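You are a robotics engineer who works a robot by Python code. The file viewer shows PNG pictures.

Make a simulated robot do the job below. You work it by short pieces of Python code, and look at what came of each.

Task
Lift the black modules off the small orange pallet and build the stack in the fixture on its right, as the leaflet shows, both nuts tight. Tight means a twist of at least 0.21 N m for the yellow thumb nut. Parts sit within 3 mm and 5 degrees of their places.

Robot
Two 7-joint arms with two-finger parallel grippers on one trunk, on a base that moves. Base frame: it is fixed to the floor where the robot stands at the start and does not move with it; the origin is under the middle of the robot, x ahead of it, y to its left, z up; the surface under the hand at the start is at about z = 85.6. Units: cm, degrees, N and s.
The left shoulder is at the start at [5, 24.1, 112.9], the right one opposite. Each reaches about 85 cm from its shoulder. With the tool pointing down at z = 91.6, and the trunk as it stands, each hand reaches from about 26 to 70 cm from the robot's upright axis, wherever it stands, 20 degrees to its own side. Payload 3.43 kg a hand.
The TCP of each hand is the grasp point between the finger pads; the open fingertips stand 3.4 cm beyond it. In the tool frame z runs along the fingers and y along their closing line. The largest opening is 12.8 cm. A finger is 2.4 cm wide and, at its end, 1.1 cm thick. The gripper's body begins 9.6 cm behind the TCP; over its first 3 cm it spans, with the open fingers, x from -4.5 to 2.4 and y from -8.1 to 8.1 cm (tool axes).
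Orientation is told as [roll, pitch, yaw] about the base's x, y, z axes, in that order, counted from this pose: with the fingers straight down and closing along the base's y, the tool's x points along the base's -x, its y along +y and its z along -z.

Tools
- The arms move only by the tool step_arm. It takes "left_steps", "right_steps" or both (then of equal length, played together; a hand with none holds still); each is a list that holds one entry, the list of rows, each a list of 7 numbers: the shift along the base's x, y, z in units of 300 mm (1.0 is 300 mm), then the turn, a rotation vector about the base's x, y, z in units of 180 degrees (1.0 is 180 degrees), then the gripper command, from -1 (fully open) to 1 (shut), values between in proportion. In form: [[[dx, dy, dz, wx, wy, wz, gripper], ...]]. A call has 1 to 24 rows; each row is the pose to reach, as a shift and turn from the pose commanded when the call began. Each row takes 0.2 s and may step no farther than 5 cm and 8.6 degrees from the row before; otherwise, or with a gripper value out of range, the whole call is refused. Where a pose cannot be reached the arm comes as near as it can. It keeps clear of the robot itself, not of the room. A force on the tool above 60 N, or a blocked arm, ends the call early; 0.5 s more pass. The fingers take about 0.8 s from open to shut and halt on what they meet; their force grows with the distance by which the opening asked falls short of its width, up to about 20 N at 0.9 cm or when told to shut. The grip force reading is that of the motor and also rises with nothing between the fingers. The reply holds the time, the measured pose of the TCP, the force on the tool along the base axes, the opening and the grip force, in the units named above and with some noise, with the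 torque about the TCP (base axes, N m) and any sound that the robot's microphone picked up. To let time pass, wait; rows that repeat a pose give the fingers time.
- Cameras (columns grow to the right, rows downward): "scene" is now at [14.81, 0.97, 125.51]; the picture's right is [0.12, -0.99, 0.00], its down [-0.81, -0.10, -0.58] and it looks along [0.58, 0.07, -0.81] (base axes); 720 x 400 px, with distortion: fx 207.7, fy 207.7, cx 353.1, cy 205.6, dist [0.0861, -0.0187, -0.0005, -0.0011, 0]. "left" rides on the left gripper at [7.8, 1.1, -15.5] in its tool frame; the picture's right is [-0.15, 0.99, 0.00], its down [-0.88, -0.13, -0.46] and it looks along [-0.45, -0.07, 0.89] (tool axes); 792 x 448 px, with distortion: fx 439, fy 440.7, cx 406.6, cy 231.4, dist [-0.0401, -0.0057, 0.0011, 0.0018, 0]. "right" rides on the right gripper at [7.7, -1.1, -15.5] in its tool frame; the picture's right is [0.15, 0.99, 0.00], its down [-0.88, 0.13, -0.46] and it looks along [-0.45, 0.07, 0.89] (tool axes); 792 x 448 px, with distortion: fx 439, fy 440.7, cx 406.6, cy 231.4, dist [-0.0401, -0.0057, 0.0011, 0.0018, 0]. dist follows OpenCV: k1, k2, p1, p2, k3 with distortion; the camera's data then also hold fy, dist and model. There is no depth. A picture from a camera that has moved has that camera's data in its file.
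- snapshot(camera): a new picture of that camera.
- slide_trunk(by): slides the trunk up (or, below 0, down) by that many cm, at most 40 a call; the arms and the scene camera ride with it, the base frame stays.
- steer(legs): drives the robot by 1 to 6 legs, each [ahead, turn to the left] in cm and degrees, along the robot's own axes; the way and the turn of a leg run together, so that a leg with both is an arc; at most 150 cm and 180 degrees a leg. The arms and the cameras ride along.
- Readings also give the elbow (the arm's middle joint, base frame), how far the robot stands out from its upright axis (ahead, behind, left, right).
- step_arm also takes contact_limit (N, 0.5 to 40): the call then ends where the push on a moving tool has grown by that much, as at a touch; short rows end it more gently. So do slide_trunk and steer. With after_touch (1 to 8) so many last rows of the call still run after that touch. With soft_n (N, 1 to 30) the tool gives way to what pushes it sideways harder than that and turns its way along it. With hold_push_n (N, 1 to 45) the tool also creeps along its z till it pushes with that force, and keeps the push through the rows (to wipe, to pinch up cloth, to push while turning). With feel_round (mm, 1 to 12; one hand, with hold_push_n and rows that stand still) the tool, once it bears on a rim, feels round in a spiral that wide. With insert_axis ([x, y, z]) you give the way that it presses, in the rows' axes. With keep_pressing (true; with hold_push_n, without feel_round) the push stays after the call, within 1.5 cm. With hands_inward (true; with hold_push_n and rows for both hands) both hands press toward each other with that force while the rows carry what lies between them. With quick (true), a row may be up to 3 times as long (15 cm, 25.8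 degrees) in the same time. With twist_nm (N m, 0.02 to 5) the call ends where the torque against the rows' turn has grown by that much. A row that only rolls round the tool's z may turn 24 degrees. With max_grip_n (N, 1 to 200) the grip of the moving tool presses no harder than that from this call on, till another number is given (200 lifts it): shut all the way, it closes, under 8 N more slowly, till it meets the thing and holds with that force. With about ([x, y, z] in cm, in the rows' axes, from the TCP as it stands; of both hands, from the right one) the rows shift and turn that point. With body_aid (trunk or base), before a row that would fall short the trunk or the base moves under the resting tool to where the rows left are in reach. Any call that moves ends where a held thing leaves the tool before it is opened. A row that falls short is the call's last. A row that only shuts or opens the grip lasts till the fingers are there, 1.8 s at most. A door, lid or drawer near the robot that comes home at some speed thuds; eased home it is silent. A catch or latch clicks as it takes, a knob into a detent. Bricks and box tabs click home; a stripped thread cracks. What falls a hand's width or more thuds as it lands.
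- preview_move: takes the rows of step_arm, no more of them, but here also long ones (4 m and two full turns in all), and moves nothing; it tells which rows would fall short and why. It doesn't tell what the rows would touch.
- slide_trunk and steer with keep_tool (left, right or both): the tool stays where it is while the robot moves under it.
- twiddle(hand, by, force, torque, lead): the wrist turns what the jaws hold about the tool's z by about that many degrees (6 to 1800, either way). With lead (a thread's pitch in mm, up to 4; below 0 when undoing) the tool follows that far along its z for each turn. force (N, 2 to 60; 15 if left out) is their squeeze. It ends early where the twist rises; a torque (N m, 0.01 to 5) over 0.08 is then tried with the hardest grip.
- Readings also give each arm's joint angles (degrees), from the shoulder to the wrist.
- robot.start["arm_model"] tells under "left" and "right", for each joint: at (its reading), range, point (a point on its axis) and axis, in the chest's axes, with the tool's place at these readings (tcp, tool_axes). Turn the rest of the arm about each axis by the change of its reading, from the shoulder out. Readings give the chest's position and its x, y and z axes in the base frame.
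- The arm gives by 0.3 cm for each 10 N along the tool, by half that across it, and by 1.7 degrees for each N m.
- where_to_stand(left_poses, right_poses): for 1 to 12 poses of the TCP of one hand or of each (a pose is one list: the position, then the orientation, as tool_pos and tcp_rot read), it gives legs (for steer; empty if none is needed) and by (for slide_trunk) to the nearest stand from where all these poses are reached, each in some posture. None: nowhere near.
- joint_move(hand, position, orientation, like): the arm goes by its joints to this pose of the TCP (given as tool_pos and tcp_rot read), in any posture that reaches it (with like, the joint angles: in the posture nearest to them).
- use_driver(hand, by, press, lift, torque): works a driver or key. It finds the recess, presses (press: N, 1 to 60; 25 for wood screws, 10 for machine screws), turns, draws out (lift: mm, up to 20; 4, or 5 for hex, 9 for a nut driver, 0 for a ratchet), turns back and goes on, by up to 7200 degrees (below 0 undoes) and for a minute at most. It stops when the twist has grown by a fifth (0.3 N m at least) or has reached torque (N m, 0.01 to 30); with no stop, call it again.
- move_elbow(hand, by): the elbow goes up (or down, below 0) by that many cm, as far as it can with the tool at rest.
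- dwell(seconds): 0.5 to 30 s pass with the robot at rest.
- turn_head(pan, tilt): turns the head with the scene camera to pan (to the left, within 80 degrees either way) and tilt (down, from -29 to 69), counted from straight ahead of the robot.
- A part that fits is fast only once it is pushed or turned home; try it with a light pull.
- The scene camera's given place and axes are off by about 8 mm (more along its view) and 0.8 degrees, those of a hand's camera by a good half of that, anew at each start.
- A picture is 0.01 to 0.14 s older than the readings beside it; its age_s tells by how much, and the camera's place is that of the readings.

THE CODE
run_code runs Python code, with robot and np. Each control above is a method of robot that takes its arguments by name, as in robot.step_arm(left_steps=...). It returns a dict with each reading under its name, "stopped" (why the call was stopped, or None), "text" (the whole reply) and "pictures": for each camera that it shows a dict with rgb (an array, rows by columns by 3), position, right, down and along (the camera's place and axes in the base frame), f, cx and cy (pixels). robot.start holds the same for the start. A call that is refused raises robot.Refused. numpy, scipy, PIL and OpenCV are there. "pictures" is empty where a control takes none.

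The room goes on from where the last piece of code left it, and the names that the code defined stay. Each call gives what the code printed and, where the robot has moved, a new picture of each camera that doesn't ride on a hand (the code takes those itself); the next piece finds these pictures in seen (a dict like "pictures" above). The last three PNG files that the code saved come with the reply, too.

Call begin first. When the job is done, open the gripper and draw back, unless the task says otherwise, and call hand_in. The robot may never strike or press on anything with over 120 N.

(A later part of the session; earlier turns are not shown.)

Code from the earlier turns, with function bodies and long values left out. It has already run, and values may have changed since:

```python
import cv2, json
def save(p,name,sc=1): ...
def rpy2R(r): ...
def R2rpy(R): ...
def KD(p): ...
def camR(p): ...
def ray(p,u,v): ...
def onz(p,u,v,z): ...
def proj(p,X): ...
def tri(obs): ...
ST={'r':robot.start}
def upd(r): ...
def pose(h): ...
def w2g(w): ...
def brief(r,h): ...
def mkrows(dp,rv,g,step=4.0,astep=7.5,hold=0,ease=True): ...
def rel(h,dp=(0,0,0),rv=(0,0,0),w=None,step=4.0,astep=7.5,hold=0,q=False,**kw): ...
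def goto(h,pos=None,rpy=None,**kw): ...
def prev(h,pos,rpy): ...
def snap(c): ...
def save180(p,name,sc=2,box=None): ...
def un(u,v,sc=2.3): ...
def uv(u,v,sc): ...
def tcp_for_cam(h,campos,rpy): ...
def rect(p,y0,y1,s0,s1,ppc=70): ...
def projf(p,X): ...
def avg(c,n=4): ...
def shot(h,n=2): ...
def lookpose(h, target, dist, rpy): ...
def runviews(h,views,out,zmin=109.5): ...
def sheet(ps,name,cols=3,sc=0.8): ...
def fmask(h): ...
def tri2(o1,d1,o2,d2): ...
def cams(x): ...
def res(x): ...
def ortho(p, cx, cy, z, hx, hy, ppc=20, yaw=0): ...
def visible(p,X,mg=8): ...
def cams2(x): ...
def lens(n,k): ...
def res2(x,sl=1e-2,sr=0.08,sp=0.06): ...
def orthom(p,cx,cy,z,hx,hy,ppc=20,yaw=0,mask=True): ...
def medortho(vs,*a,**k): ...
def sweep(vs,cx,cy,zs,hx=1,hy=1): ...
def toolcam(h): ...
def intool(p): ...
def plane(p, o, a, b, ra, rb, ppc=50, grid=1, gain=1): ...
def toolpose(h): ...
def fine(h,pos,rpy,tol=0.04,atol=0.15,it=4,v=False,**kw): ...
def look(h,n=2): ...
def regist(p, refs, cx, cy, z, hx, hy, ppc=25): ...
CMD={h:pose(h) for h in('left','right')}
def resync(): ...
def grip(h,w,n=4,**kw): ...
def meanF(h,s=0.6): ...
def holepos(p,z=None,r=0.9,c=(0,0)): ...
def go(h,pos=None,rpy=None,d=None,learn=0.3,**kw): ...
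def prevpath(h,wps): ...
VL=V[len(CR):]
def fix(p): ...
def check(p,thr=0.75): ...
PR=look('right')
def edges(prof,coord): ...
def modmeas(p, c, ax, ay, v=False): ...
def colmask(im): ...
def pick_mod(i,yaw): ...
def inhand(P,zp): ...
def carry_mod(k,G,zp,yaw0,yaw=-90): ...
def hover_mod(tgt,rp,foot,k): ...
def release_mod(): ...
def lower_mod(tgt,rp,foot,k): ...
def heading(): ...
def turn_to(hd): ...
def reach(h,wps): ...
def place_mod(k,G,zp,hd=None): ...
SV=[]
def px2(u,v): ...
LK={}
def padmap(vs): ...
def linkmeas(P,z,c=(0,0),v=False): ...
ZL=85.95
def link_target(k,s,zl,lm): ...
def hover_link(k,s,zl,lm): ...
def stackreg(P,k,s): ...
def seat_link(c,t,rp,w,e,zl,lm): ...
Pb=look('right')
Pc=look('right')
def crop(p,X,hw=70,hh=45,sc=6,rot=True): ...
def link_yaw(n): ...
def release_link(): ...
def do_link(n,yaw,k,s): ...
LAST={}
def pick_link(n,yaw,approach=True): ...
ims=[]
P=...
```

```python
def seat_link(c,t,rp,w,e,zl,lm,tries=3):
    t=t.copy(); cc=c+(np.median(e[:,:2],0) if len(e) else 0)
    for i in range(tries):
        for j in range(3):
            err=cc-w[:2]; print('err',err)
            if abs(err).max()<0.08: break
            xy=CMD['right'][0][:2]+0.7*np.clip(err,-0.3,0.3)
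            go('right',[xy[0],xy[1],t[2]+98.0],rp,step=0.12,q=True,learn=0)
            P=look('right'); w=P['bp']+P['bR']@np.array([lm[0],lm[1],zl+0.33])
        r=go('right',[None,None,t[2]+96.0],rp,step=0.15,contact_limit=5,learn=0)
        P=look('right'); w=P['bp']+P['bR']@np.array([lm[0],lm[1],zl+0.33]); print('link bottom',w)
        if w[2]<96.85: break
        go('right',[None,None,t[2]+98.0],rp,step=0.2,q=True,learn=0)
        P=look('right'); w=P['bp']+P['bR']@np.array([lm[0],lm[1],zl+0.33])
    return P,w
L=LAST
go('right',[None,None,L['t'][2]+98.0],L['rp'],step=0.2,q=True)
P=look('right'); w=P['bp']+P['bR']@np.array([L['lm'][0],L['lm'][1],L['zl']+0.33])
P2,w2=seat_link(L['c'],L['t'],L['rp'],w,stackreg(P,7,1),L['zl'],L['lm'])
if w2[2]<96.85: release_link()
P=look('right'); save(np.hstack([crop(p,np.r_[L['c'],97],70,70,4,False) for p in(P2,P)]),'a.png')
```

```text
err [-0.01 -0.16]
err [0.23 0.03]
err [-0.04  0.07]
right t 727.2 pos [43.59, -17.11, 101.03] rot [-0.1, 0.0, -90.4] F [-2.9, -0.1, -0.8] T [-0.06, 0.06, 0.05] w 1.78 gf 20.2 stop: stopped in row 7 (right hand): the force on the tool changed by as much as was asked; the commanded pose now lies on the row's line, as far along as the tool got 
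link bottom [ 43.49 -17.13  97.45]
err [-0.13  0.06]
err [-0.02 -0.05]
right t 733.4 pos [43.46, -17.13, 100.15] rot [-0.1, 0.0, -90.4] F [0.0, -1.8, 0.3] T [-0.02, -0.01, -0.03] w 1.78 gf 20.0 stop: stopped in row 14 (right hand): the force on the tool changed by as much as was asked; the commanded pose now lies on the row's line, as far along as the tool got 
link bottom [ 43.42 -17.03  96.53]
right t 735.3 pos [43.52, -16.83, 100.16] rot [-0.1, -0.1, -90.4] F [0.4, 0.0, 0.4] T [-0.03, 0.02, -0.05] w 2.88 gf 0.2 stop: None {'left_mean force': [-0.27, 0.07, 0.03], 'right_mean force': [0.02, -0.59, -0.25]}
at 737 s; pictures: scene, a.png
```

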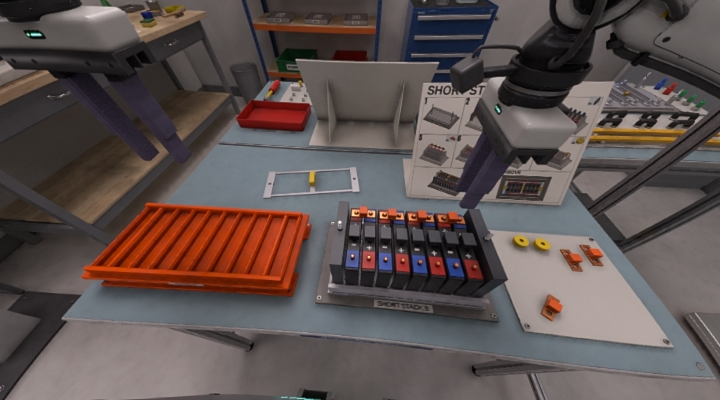

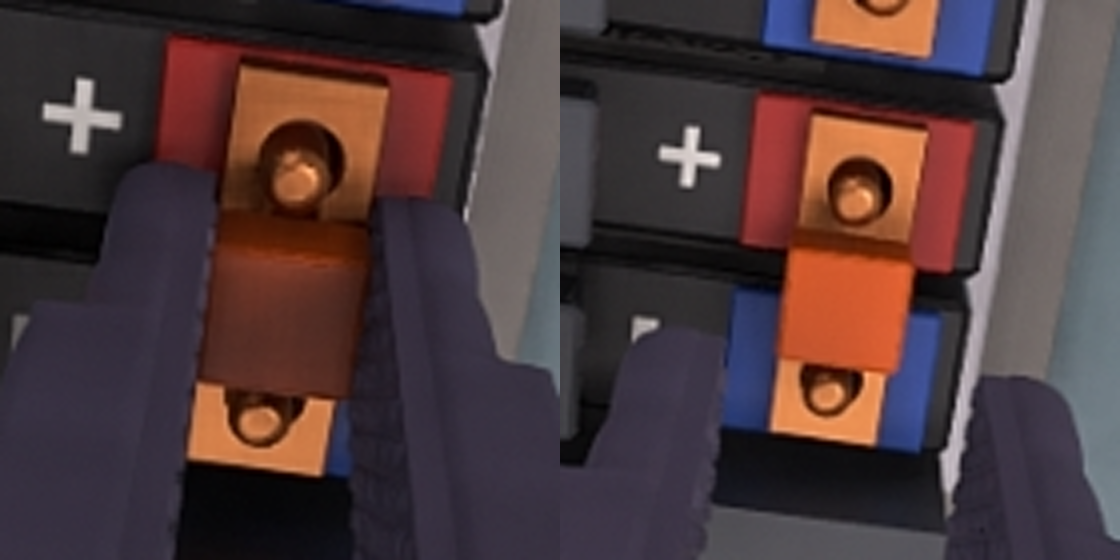

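```python
ok=do_link('C',-39.5,2,-1); print(ok)
P=look('right'); save(P,'a.png',1.4)
```

```text
link (array([-0.05, -0.16, -0.01]), np.float64(1.75), np.float64(1.76), np.float64(1.57))
right t 744.8 pos [31.43, -37.0, 89.34] rot [-0.1, 0.1, -39.3] F [-0.5, 0.0, 0.2] T [0.01, 0.03, 0.0] w 2.5 gf 0.0 stop: None 
right t 746.6 pos [31.43, -36.98, 89.34] rot [-0.3, -0.1, -39.4] F [-0.1, 0.8, -0.7] T [-0.01, 0.0, -0.01] w 1.82 gf 20.4 stop: None {'left_mean force': [0.19, -0.02, -0.04], 'right_mean force': [0.12, -0.04, 0.19]}
gripped 3.39 (array([-0.03,  0.04, -0.14]), np.float64(1.8), np.float64(1.75), np.float64(1.58))
lifted (array([-0.03,  0.04, -0.17]), np.float64(1.79), np.float64(1.75), np.float64(1.6)) 1.82
link [33.09 -1.44 98.12] posts [33.1  -1.59] reg [[-0.05  0.1   0.95]
 [-0.06  0.09  0.97]] [  0.19  -0.26 -90.64]
err [-0.05 -0.05]
right t 758.9 pos [33.02, -1.6, 100.35] rot [0.2, -0.2, -90.7] F [-0.4, -0.2, 0.7] T [0.01, 0.0, -0.01] w 1.82 gf 19.9 stop: stopped in row 13 (right hand): the force on the tool changed by as much as was asked; the commanded pose now lies on the row's line, as far along as the tool got 
link bottom [33.09 -1.56 96.67]
right t 760.5 pos [33.02, -1.63, 100.35] rot [0.0, 0.3, -90.7] F [0.5, -1.0, -0.1] T [0.0, 0.0, -0.01] w 2.91 gf 0.1 stop: None {'left_mean force': [0.13, -0.11, 0.14], 'right_mean force': [-0.05, 0.21, 0.01]}
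True
at 762 s; pictures: scene, a.png
```

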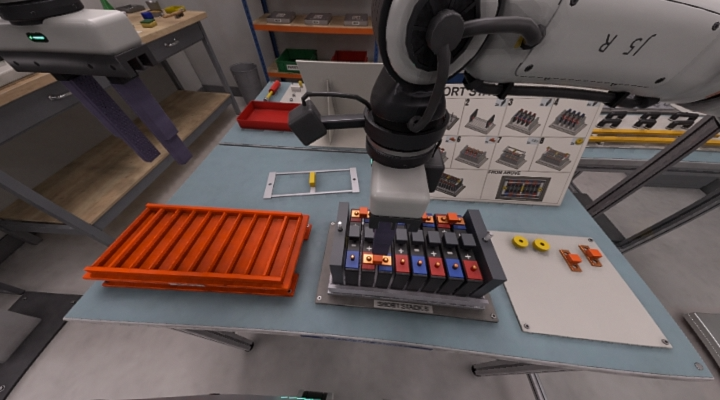

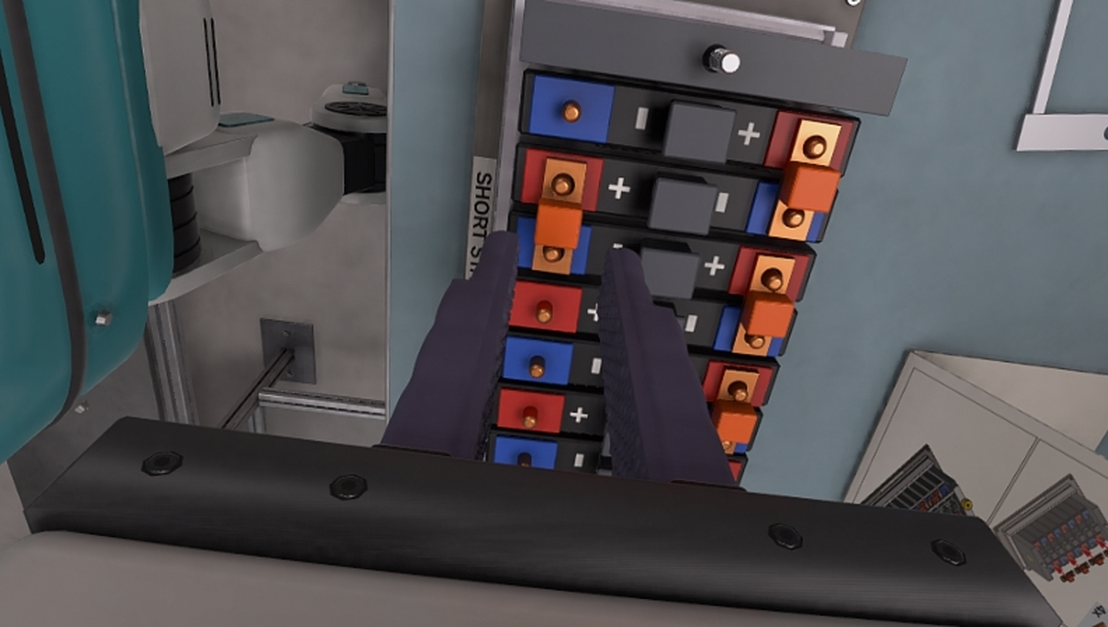

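```python
ims=[]
for n,yaw,k in(('D',-0.4,4),('E',0.4,6)):
    ok=do_link(n,yaw,k,-1); print(n,ok)
    P=look('right'); ims.append(crop(P,np.r_[LAST['c'],97],70,70,4,False))
    if not ok: break
save(np.hstack(ims),'a.png')
```

```text
link (array([-0.1 , -0.35, -0.16]), np.float64(1.74), np.float64(1.79), np.float64(1.61))
right t 771.2 pos [42.52, -46.74, 89.31] rot [0.1, -0.2, -0.2] F [0.4, 0.4, 0.6] T [-0.01, -0.02, 0.01] w 2.5 gf 0.1 stop: None 
right t 773.0 pos [42.53, -46.73, 89.29] rot [0.1, -0.2, -0.2] F [0.0, 0.1, 0.0] T [-0.01, -0.01, 0.01] w 1.78 gf 20.4 stop: None {'left_mean force': [0.06, -0.11, 0.09], 'right_mean force': [-0.02, 0.07, 0.01]}
gripped 3.29 (array([-0.03,  0.03, -0.03]), np.float64(1.76), np.float64(1.8), np.float64(1.62))
lifted (array([-0.03,  0.03,  0.02]), np.float64(1.77), np.float64(1.79), np.float64(1.63)) 1.78
link [33.02 -7.7  98.04] posts [33.09 -7.76] reg [[-0.06 -0.02  0.96]
 [-0.05 -0.01  0.97]
 [-0.04 -0.01  0.97]] [ -0.29   0.18 -90.15]
err [ 0.02 -0.08]
right t 785.5 pos [32.92, -7.81, 100.17] rot [-0.2, -0.4, -90.3] F [-0.2, -1.4, 0.4] T [-0.03, 0.02, 0.01] w 1.8 gf 20.4 stop: stopped in row 12 (right hand): the force on the tool changed by as much as was asked; the commanded pose now lies on the row's line, as far along as the tool got 
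link bottom [33.02 -7.74 96.56]
right t 787.4 pos [33.05, -7.61, 100.28] rot [-0.2, -0.4, -90.3] F [-0.8, 0.7, -0.1] T [-0.03, 0.03, 0.01] w 2.89 gf 0.0 stop: None {'left_mean force': [-0.04, 0.05, 0.17], 'right_mean force': [0.12, -0.34, 0.16]}
D True
link (array([-0.07, -0.41,  0.69]), np.float64(1.74), np.float64(1.73), np.float64(1.61))
right t 798.3 pos [44.32, -51.66, 89.25] rot [-0.1, -0.1, -0.3] F [0.2, 0.3, 0.2] T [0.0, -0.06, 0.02] w 2.49 gf 0.0 stop: None 
right t 800.1 pos [44.35, -51.69, 89.27] rot [0.4, 0.0, -0.4] F [0.0, 0.3, -0.5] T [0.0, 0.02, -0.01] w 1.82 gf 20.2 stop: None {'left_mean force': [-0.11, 0.17, -0.01], 'right_mean force': [0.11, -0.1, -0.07]}
gripped 3.33 (array([ 0.02,  0.03, -0.07]), np.float64(1.76), np.float64(1.77), np.float64(1.6))
lifted (array([ 0.01,  0.03, -0.04]), np.float64(1.76), np.float64(1.78), np.float64(1.61)) 1.82
link [ 32.97 -13.82  97.97] posts [ 33.07 -13.91] reg [[-0.15 -0.02  0.96]
 [-0.16  0.    0.97]
 [-0.15  0.01  0.95]] [  0.21   0.08 -90.13]
err [-0.05 -0.09]
err [-0.1  -0.06]
err [-0.1  -0.06]
right t 815.5 pos [32.94, -14.16, 100.25] rot [-0.3, -0.1, -90.1] F [0.3, 0.2, 1.6] T [-0.01, -0.03, 0.01] w 1.82 gf 19.6 stop: stopped in row 13 (right hand): the force on the tool changed by as much as was asked; the commanded pose now lies on the row's line, as far along as the tool got 
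link bottom [ 32.95 -14.04  96.63]
right t 817.4 pos [32.94, -14.16, 100.25] rot [-0.3, -0.1, -90.1] F [0.5, -0.6, -0.1] T [0.0, 0.01, -0.03] w 2.9 gf 0.1 stop: None {'left_mean force': [-0.11, -0.1, -0.28], 'right_mean force': [0.22, 0.0, 0.14]}
E True
at 819 s; pictures: scene, a.png
```

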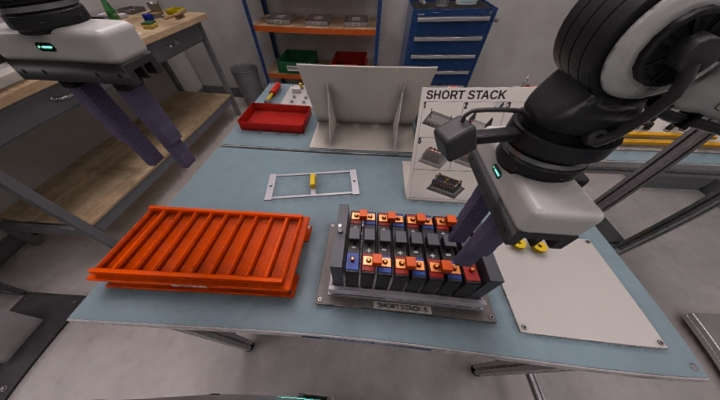

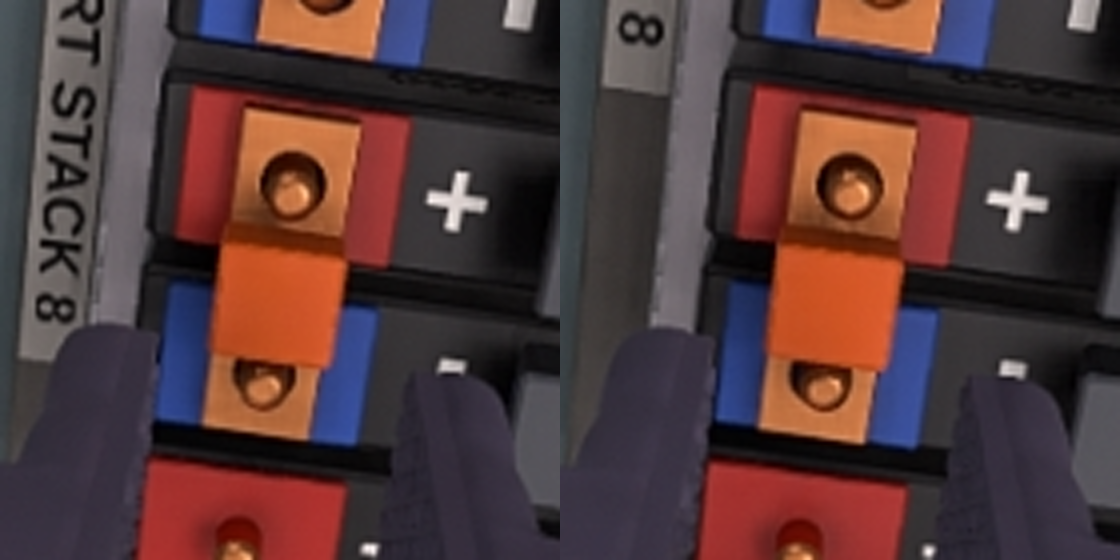

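```python
go('right',[36,-42,112],[0,0,-60],q=True)
FV=[]
for pos,rp_ in [([56,20,108],[0,0,0]),([62,19,106],[0,0,0]),([64,20,107],[0,10,0]),([62,14,107],[10,0,0])]:
    if reach('left',[pos+rp_]):
        go('left',pos,rp_,w=12.8,q=True); FV.append(look('left'))
sheet(FV,'a.png',2,1)
FA=FV+[VL[i] for i in(9,15,16,17,11,12)]
save(medortho(FA,66,19,86,10,18,40),'b.png')
```

```text
left hand would fall short: row 1 (row 1: the arm is stretched; short by 1.1 cm and 5.0 degrees; no clear posture reaches the last pose from here; it does with the base 10.0 cm ahead and 0.0 to the left; it does with the tool turned by [21.0, -21.0, -4.0] degrees about the base axes; with body_aid the robot looks for a place from which the rows are in reach)
at 827 s; pictures: scene, a.png, b.png
```

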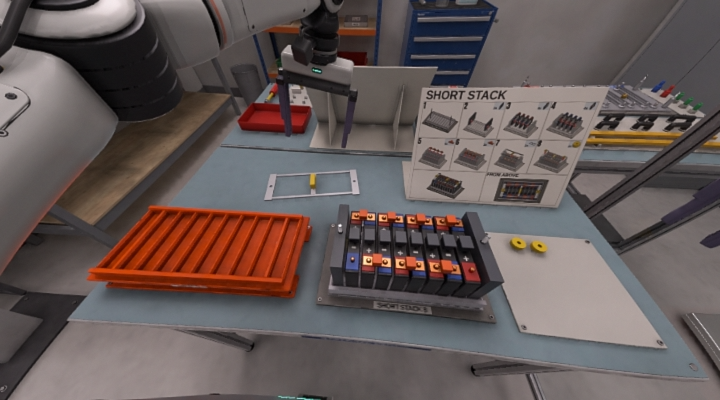

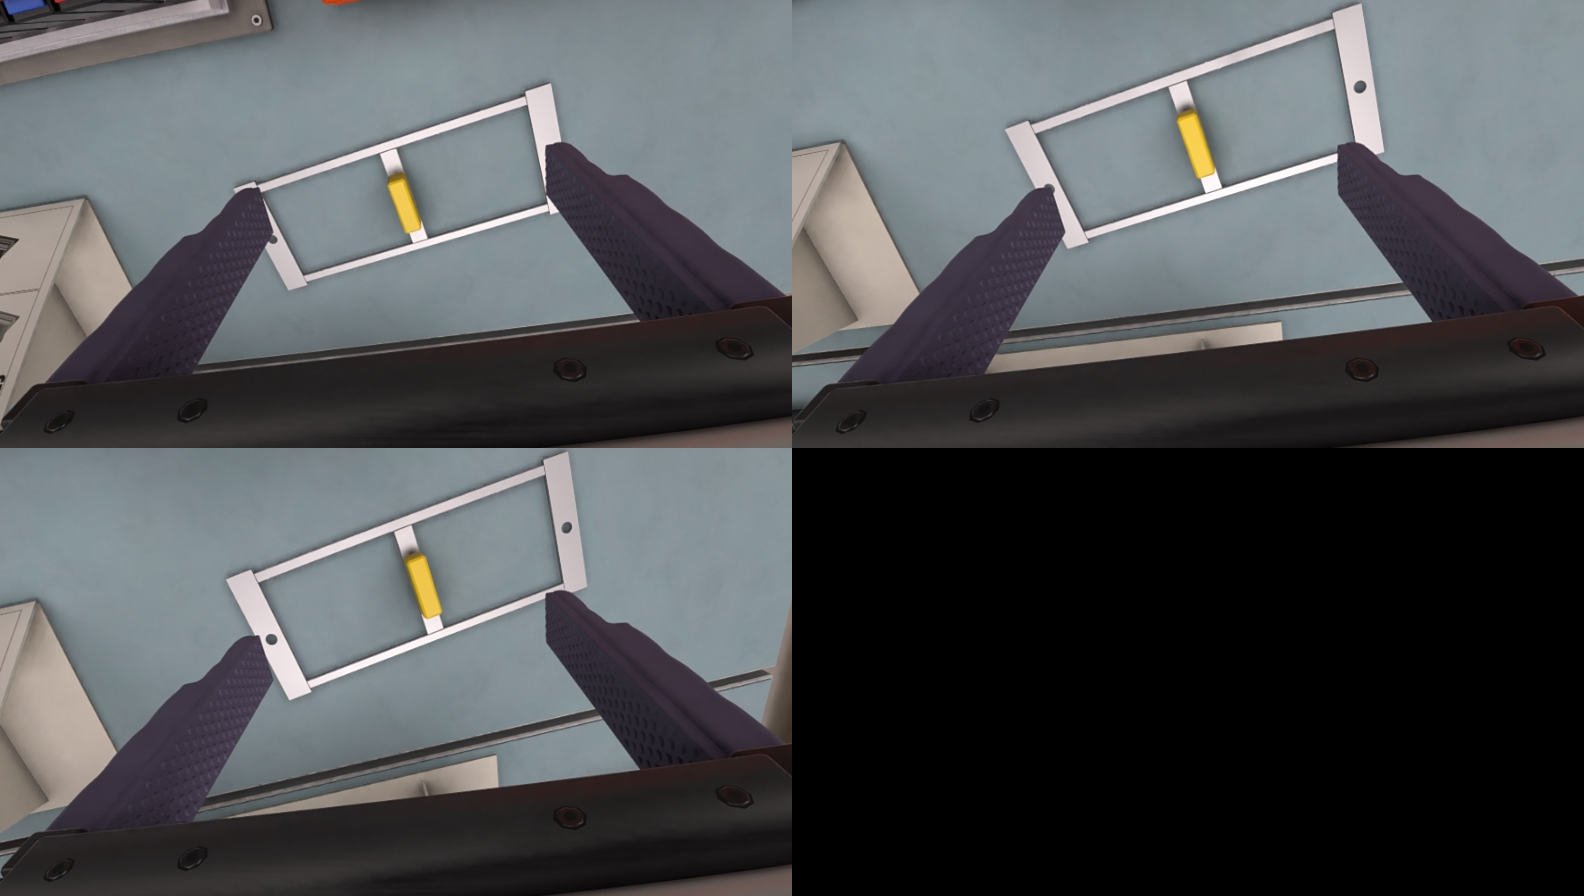

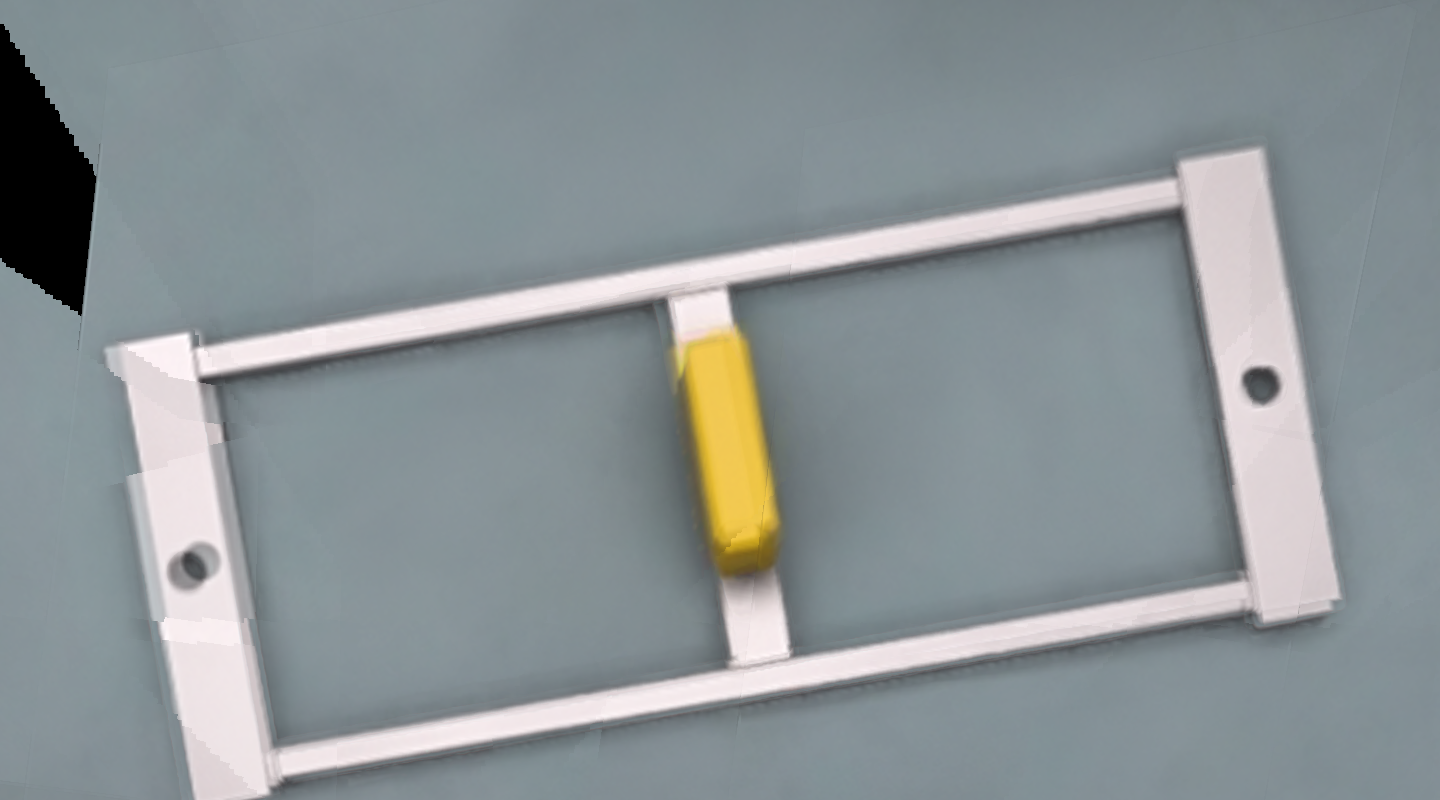

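```python
FA=FV+[VL[i] for i in(9,15,16,17,11,12,6,7,8)]+SV
print('holeR',sweep(FA,66.35,5.5,np.arange(85,87,0.05),0.9,0.9))
print('holeL',sweep(FA,61.85,32.1,np.arange(85,87,0.05),0.9,0.9))
print('handle',sweep(FA,64.1,18.8,np.arange(86,89.5,0.05),1.5,1.2))
print('rail',sweep(FA,60.0,12,np.arange(85,87,0.05),1.0,1))
save(np.hstack([medortho(FA,64.1,18.8,z,7,2,50,9.7) for z in(85.6,86,86.5,87,87.5,88,88.5)]),'a.png')
go('left',[52,22,110],[0,0,10],q=True)
go('right',[32,-40,114],[0,0,-30],q=True)
turn_to(-15)
upd(robot.turn_head(pan=18,tilt=50))
save(np.hstack([crop(PR,[64.1,18.8,86.5],70,70,4,False),crop(Pc,[66,9,86.5],70,70,4,True)]),'b.png')
```

```text
holeR (np.float64(85.4), np.float32(0.98), 5)
holeL (np.float64(85.45), np.float32(0.94), 5)
handle (np.float64(87.45), np.float32(0.97), 5)
rail (np.float64(85.3), np.float32(0.93), 8)
heading -14.9 chest [0.08, -0.01, 121.45] stop None left [56.0, 7.87, 110.08] [-0.3, -0.4, -4.8] [0.3, 0.7, -0.4]
at 833 s; pictures: scene, a.png, b.png
```

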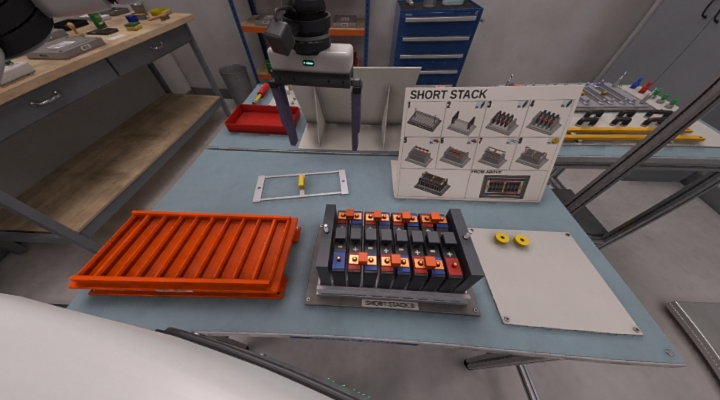

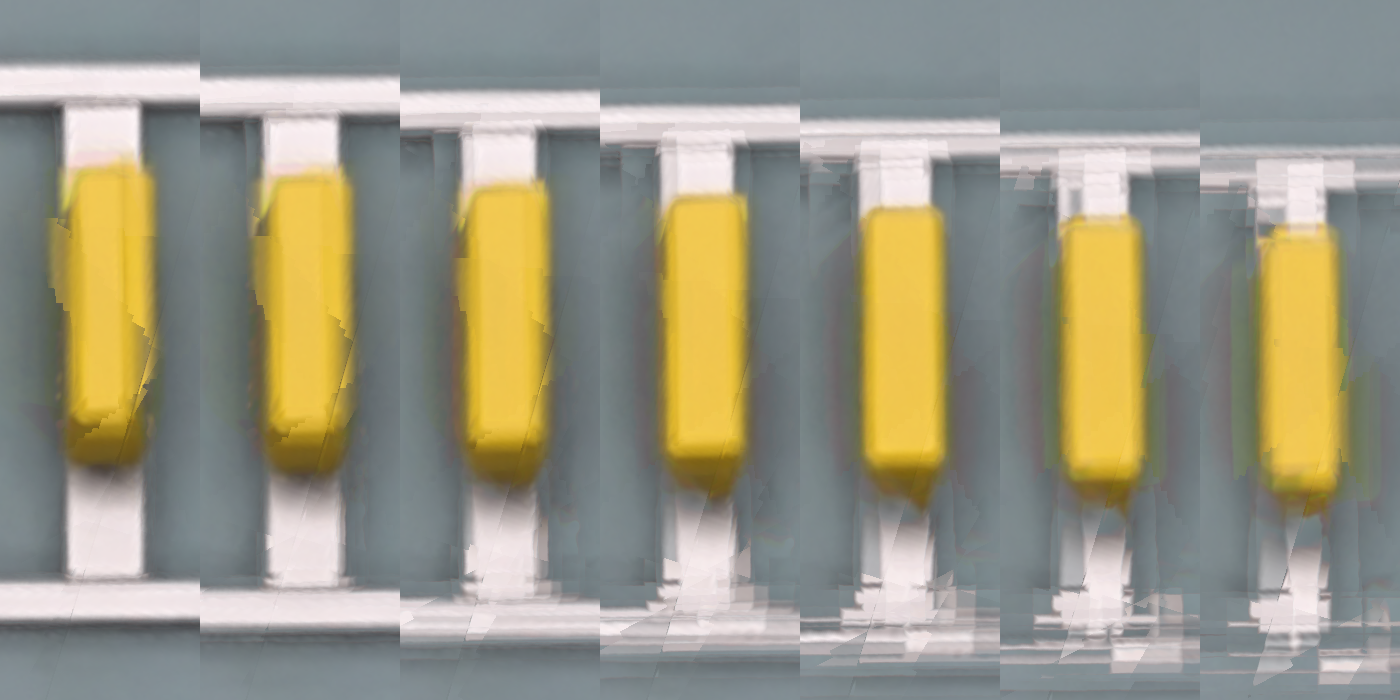

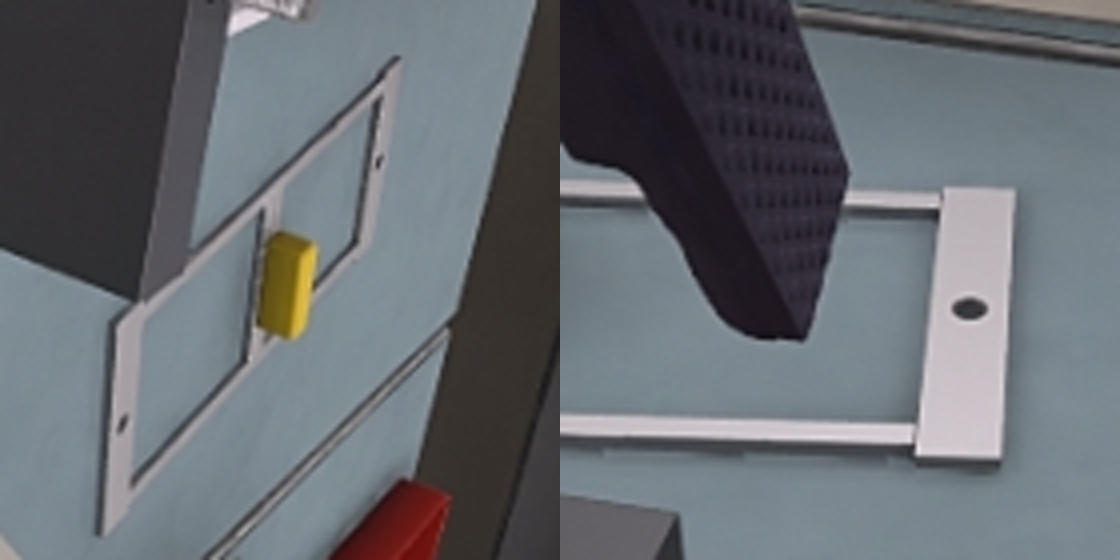

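```python
assert reach('left',[[64.3,18.8,100,0,0,9.7],[64.3,18.8,89,0,0,9.7]])
go('left',[64.3,18.8,100],[0,0,9.7],w=3.2,q=True)
r=go('left',[64.3,18.8,92],[0,0,9.7],step=1)
def framemeas(P,z,guess=((0,13.65),(0,-13.65))):
    o=[]
    for g in guess:
        q=intool(P); r=1.0
        im=plane(q,[0,0,z],[1,0,0],[0,1,0],(g[0]-r,g[0]+r),(g[1]-r,g[1]+r),60,grid=0).astype(float)
        m=im[...,0]; thr=(np.percentile(m,8)+np.percentile(m,65))/2
        n,lab,st,ce=cv2.connectedComponentsWithStats((m<thr).astype(np.uint8))
        k=1+np.argmin([np.hypot(*(ce[i]-60))+(1e3 if st[i,4]<800 else 0) for i in range(1,n)])
        o.append(np.r_[ce[k]/60-r+np.array(g),np.sqrt(st[k,4]/np.pi)*2/60])
    return np.array(o)
P=look('left'); fm=framemeas(P,P['bp'][2]-85.42); print(fm,np.linalg.norm(fm[0,:2]-fm[1,:2]))
save(P,'a.png',1.5)
```

```text
left t 836.4 pos [64.27, 18.76, 91.86] rot [-0.1, 0.2, 9.6] F [-0.7, -0.6, -0.1] T [0.02, -0.01, 0.02] w 3.17 gf 0.1 stop: None 
[[ -0.02  13.6    0.97]
 [ -0.16 -13.51   0.97]] 27.116501809350556
at 837 s; pictures: scene, a.png
```

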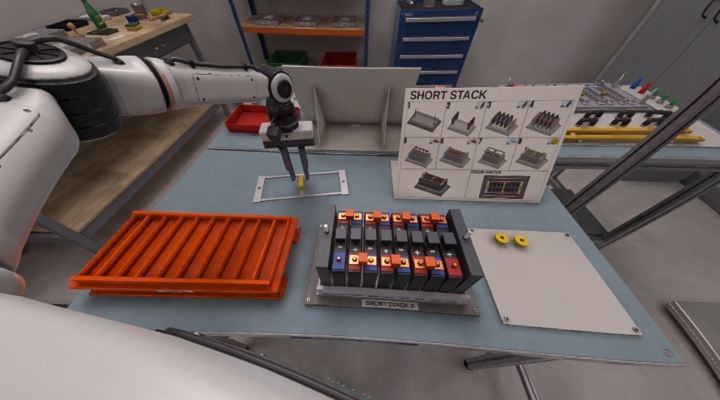

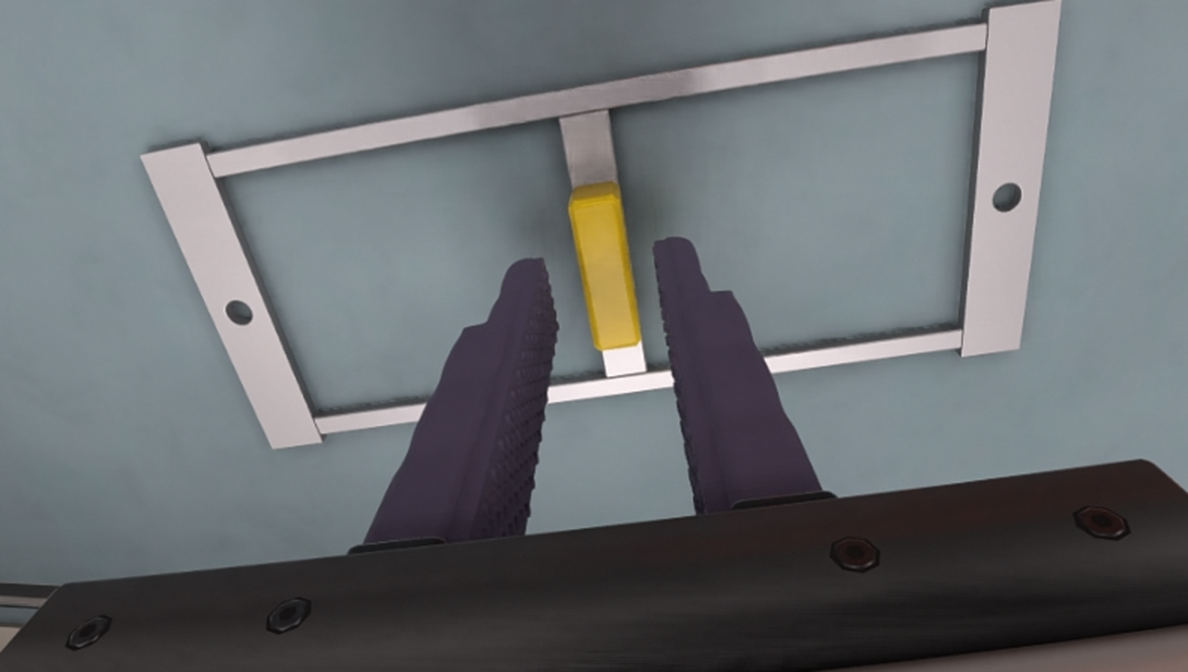

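```python
w=P['bp']+P['bR']@np.r_[fm[:,:2].mean(0),P['bp'][2]-85.35]+(P['tp']-P['bp'])
r=go('left',[w[0],w[1],88.95],[0,0,9.9],step=0.4,contact_limit=4); assert not r['stopped']
grip('left',0,6)
G=look('left'); zf=G['bp'][2]-85.3; fm=framemeas(G,zf); print(zf,fm,np.linalg.norm(fm[0,:2]-fm[1,:2]))
go('left',d=[0,0,1.5],step=0.4,q=True); print(meanF('left'))
go('left',[60,18.8,108],step=1.5)
G2=look('left'); fm2=framemeas(G2,zf); print(fm2,np.linalg.norm(fm2[0,:2]-fm2[1,:2]))
sheet([G,G2],'a.png',1,1.3)
```

```text
left t 839.0 pos [64.44, 18.79, 88.85] rot [-0.1, -0.1, 10.0] F [0.5, 0.2, -0.2] T [0.05, -0.02, 0.01] w 3.17 gf 0.1 stop: None 
left t 841.6 pos [64.47, 18.77, 88.87] rot [-0.1, 0.3, 10.1] F [-0.3, 1.2, -0.3] T [-0.14, 0.04, -0.06] w 1.55 gf 20.2 stop: None {'left_mean force': [-0.14, 0.05, 0.04], 'right_mean force': [-0.06, -0.15, -0.04]}
3.689532122715491 [[ -0.11  13.68   0.98]
 [ -0.05 -13.7    0.98]] 27.384201655561228
(array([-0.06,  0.14, -1.37]), array([ 0.  , -0.02,  0.01]))
left t 846.9 pos [59.98, 18.8, 108.02] rot [-0.1, 0.3, 10.2] F [0.1, 0.8, -1.0] T [-0.02, -0.02, -0.01] w 1.54 gf 20.7 stop: None 
[[ -0.11  13.68   1.  ]
 [ -0.06 -13.71   0.99]] 27.392337191153025
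at 847 s; pictures: scene, a.png
```

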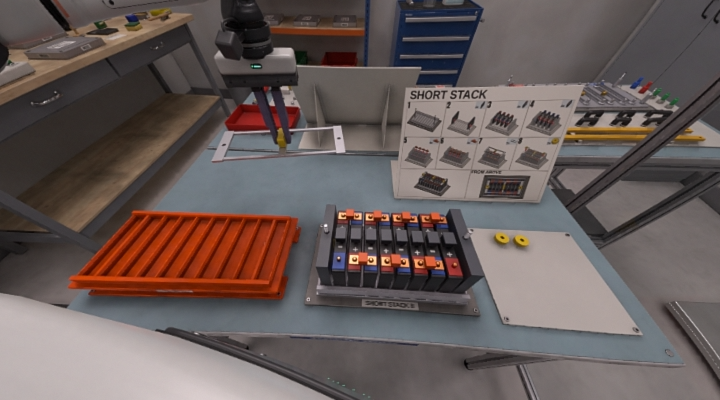

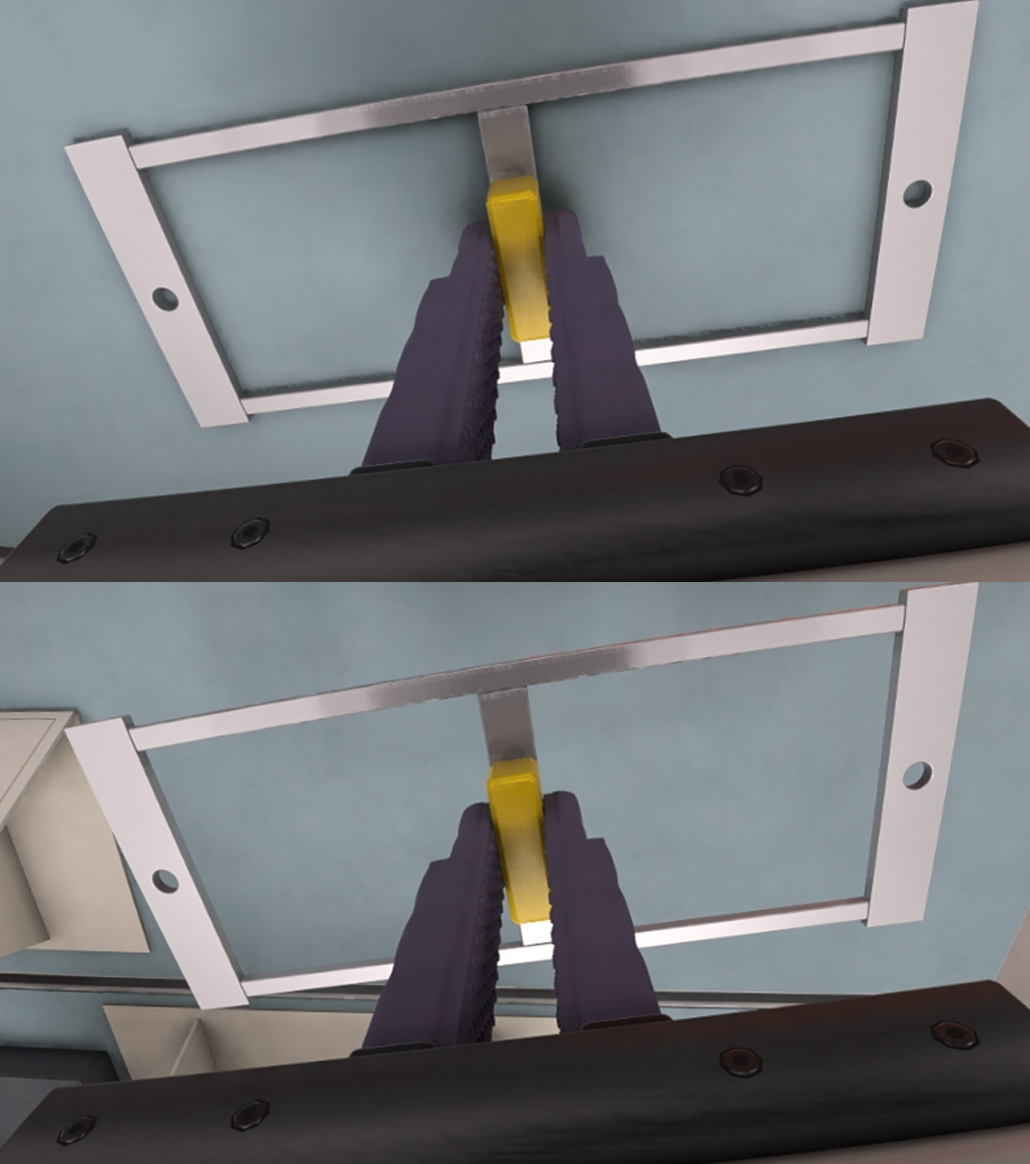

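```python
zf=3.65; fm=framemeas(G2,zf); print(fm)
go('left',[41,14,109],[0,0,0],step=2.5,q=True)
assert reach('left',[[38.1,-7.84,108,0,0,0],[38.1,-7.84,102,0,0,0]])
go('left',[38.1,-7.84,108],[0,0,0.1],step=2.5,q=True)
P1=look('left'); print(check(P1))
r=go('left',[38.1,-7.84,105.3],[0,0,0.1],step=0.4,contact_limit=4)
def holes(P): return np.array([P['bp']+P['bR']@np.r_[h[:2],zf+0.4] for h in fm])
P=look('left'); print(holes(P),check(P))
sheet([P1,P],'a.png',1,1.5)
```

```text
[[ -0.09  13.65   1.  ]
 [ -0.04 -13.68   0.99]]
   sNR [-0.02 -0.14  0.88]
   mat2 [-0.03 -0.15  0.95]
[-0.02 -0.14]
left t 853.8 pos [38.02, -7.66, 105.43] rot [0.1, -0.2, -0.2] F [0.5, 0.0, -0.5] T [0.04, -0.03, -0.02] w 1.54 gf 20.0 stop: None 
   sNR [0.01 0.08 0.92]
   mat2 [-0.    0.07  0.95]
[[ 38.22   5.99 101.4 ]
 [ 38.1  -21.34 101.32]] [0.   0.08]
at 854 s; pictures: scene, a.png
```

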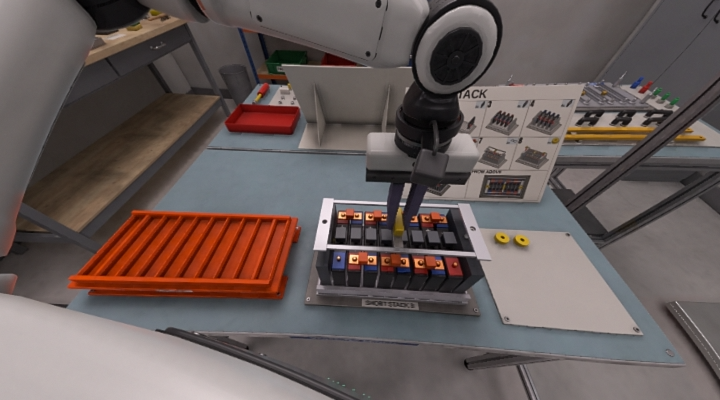

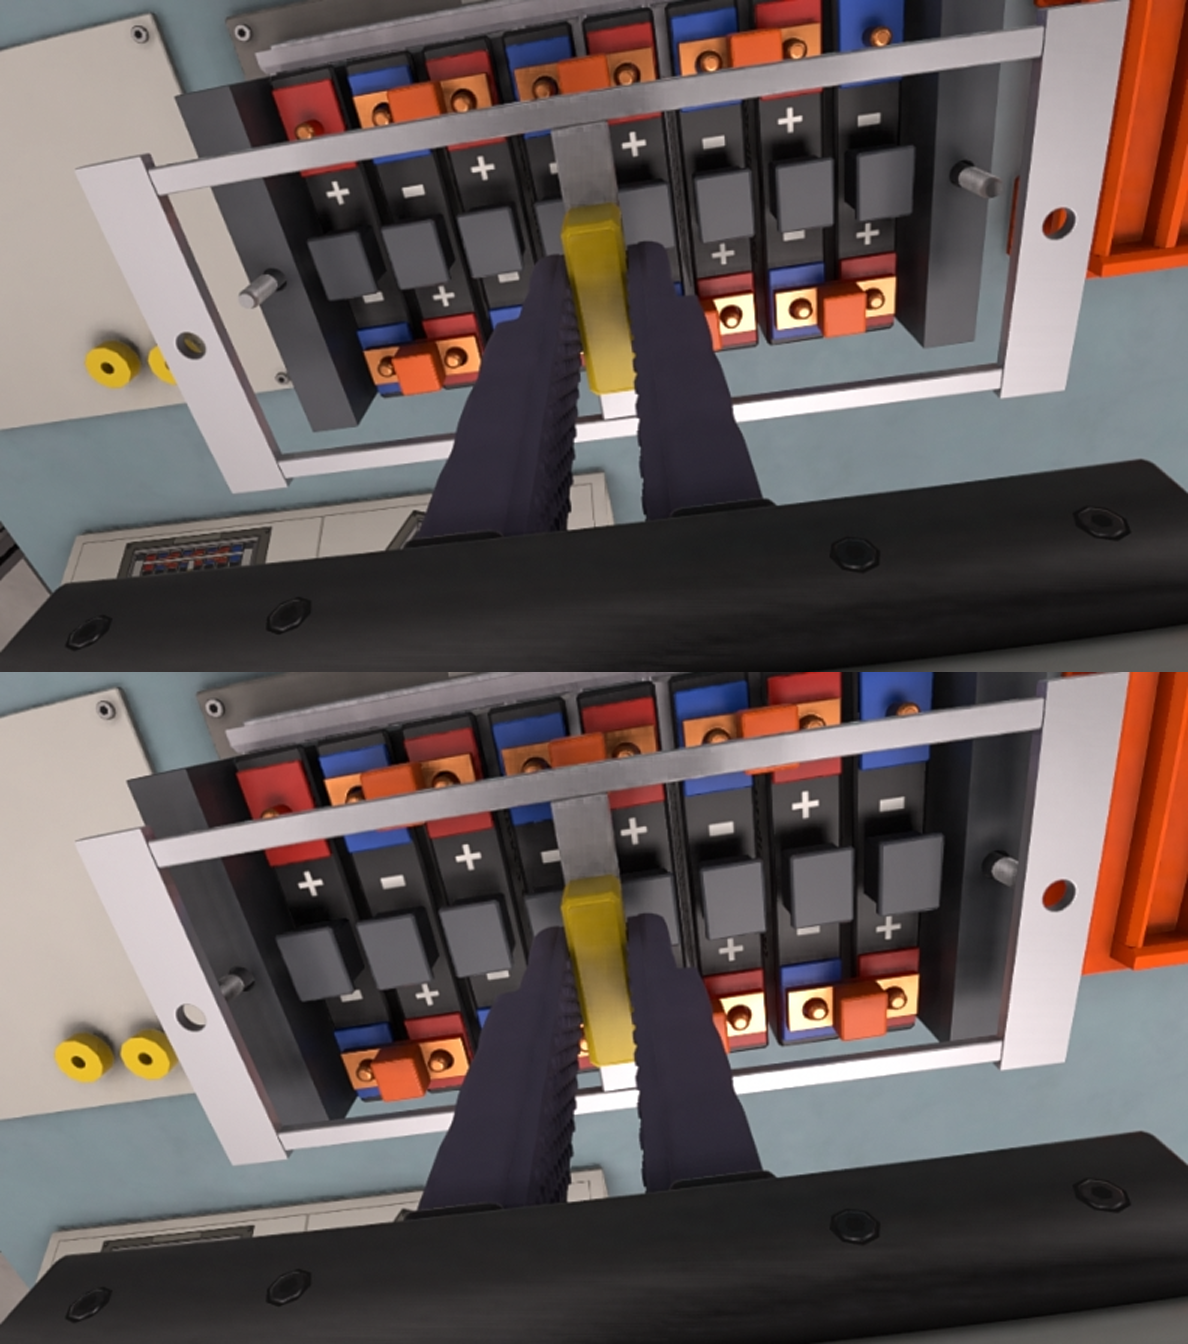

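```python
RODS=np.array([[38.15,5.82],[38.17,-21.5]])
for i in range(4):
    e=check(P); e=np.zeros(2) if e is None else e
    E=RODS+e-holes(P)[:,:2]; dy=np.degrees((E[1,0]-E[0,0])/27.3); print('err',E,dy)
    if abs(E).max()<0.075: break
    rp=R2rpy(CMD['left'][1]); rp[2]+=0.7*dy; rp[:2]=0
    go('left',None,rp,d=np.r_[0.7*E.mean(0),-0.07],q=True,learn=0)
    P=look('left')
r=go('left',[None,None,101.8],step=0.15,contact_limit=5,learn=0)
P=look('left'); print(holes(P),meanF('left')); save(P,'a.png',1.5)
```

```text
sNR [0.01 0.08 0.92]
   mat2 [-0.    0.07  0.95]
err [[-0.07 -0.09]
 [ 0.07 -0.08]] 0.3009740638864824
   sNR [-0.09 -0.08  0.92]
   mat2 [-0.1  -0.1   0.93]
err [[-0.03 -0.03]
 [-0.08 -0.01]] -0.11095208689354423
   sNR [-0.06 -0.08  0.91]
   mat2 [-0.07 -0.1   0.94]
err [[ 0.02 -0.04]
 [-0.08 -0.02]] -0.2177951757139574
   sNR [-0.03 -0.02  0.9 ]
   mat2 [-0.02 -0.02  0.94]
err [[0.16 0.05]
 [0.04 0.06]] -0.26397118560094823
left t 862.7 pos [38.1, -7.86, 102.38] rot [0.0, 0.1, -0.2] F [-0.5, -0.3, 1.0] T [0.03, -0.07, -0.01] w 1.54 gf 20.2 stop: stopped in row 21 (left hand): the force on the tool changed by as much as was asked; the commanded pose now lies on the row's line, as far along as the tool got 
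[[ 38.26   5.74  98.37]
 [ 38.1  -21.59  98.35]] (array([-0.47,  0.05,  0.08]), array([-0.03, -0.07,  0.03]))
at 864 s; pictures: scene, a.png
```

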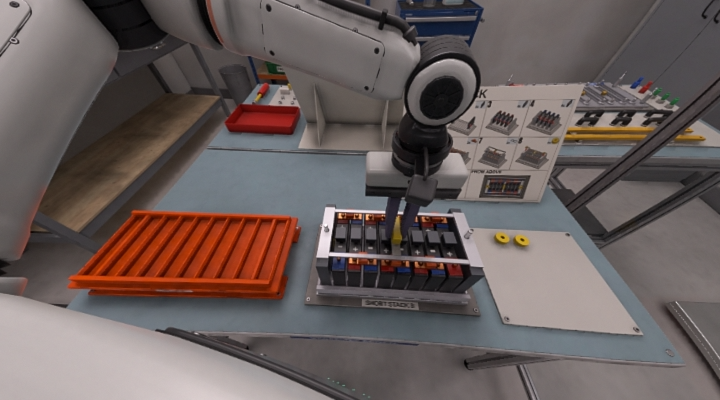

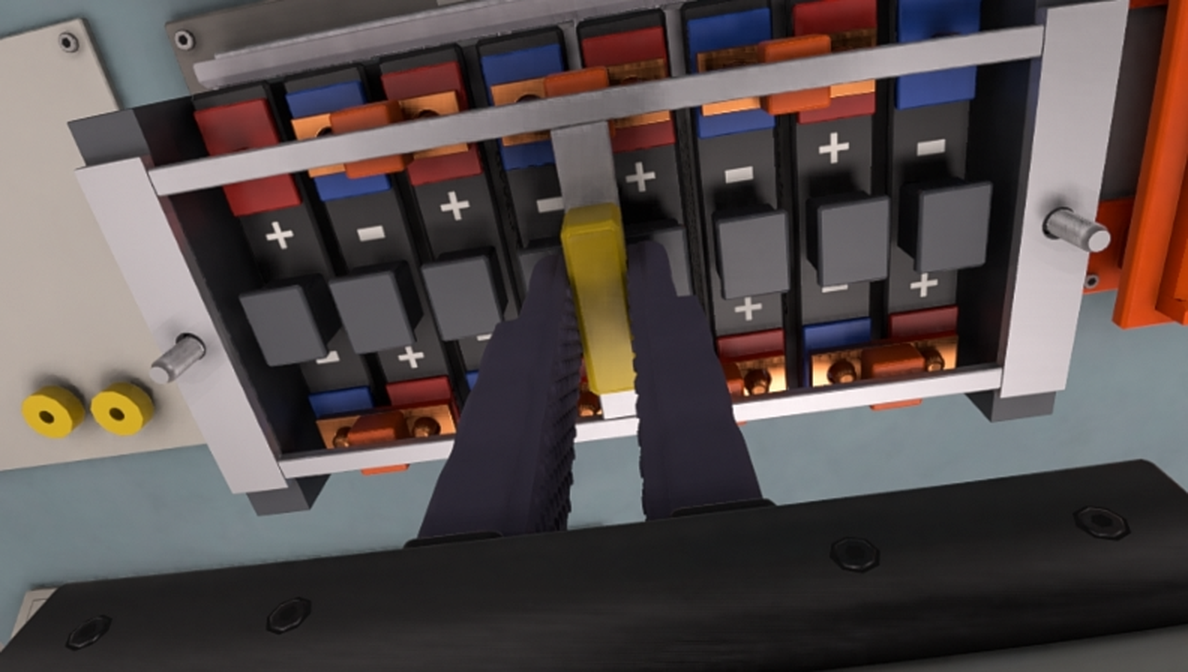

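```python
grip('left',3.2,4)
go('left',[None,None,110],step=1.5,q=True)
go('left',[44,20,114],[0,0,-10],q=True)
turn_to(3)
upd(robot.turn_head(pan=-8,tilt=50))
print(ST['r']['right_tool_pos'],ST['r']['right_joint angles'])
NUT=[np.array([46.1,-37.4]),np.array([45.75,-41.8])]
go('right',[NUT[1][0],NUT[1][1],100],[0,0,-90],w=4.4,astep=8.3,q=True)
r=go('right',[NUT[1][0],NUT[1][1],91.5],[0,0,-90],step=1)
P=look('right'); save(P,'a.png',1.3)
save(plane(intool(P),[0,0,P['bp'][2]-87.05],[0,1,0],[1,0,0],(-3,3),(7,-3),80),'b.png')
```

```text
left t 864.9 pos [38.11, -7.86, 102.38] rot [0.0, 0.1, -0.2] F [0.7, -0.3, 0.0] T [-0.01, -0.02, 0.0] w 3.23 gf 0.1 stop: None {'left_mean force': [0.07, 0.03, 0.18], 'right_mean force': [0.25, -0.06, 0.08]}
heading 3.1 chest [0.09, -0.08, 121.45] stop None left [35.57, 32.57, 114.06] [0.2, -0.1, 8.0] [0.2, -0.5, -0.1]
[34.13, -38.24, 114.03] [124.6, 84.1, -93.9, 117.4, -71.9, 114.9, -112.8]
right t 875.5 pos [45.79, -41.73, 91.49] rot [0.2, -0.1, -89.9] F [0.1, 0.9, -0.4] T [-0.01, 0.0, -0.03] w 4.42 gf 0.1 stop: None
at 876 s; pictures: scene, a.png, b.png
```

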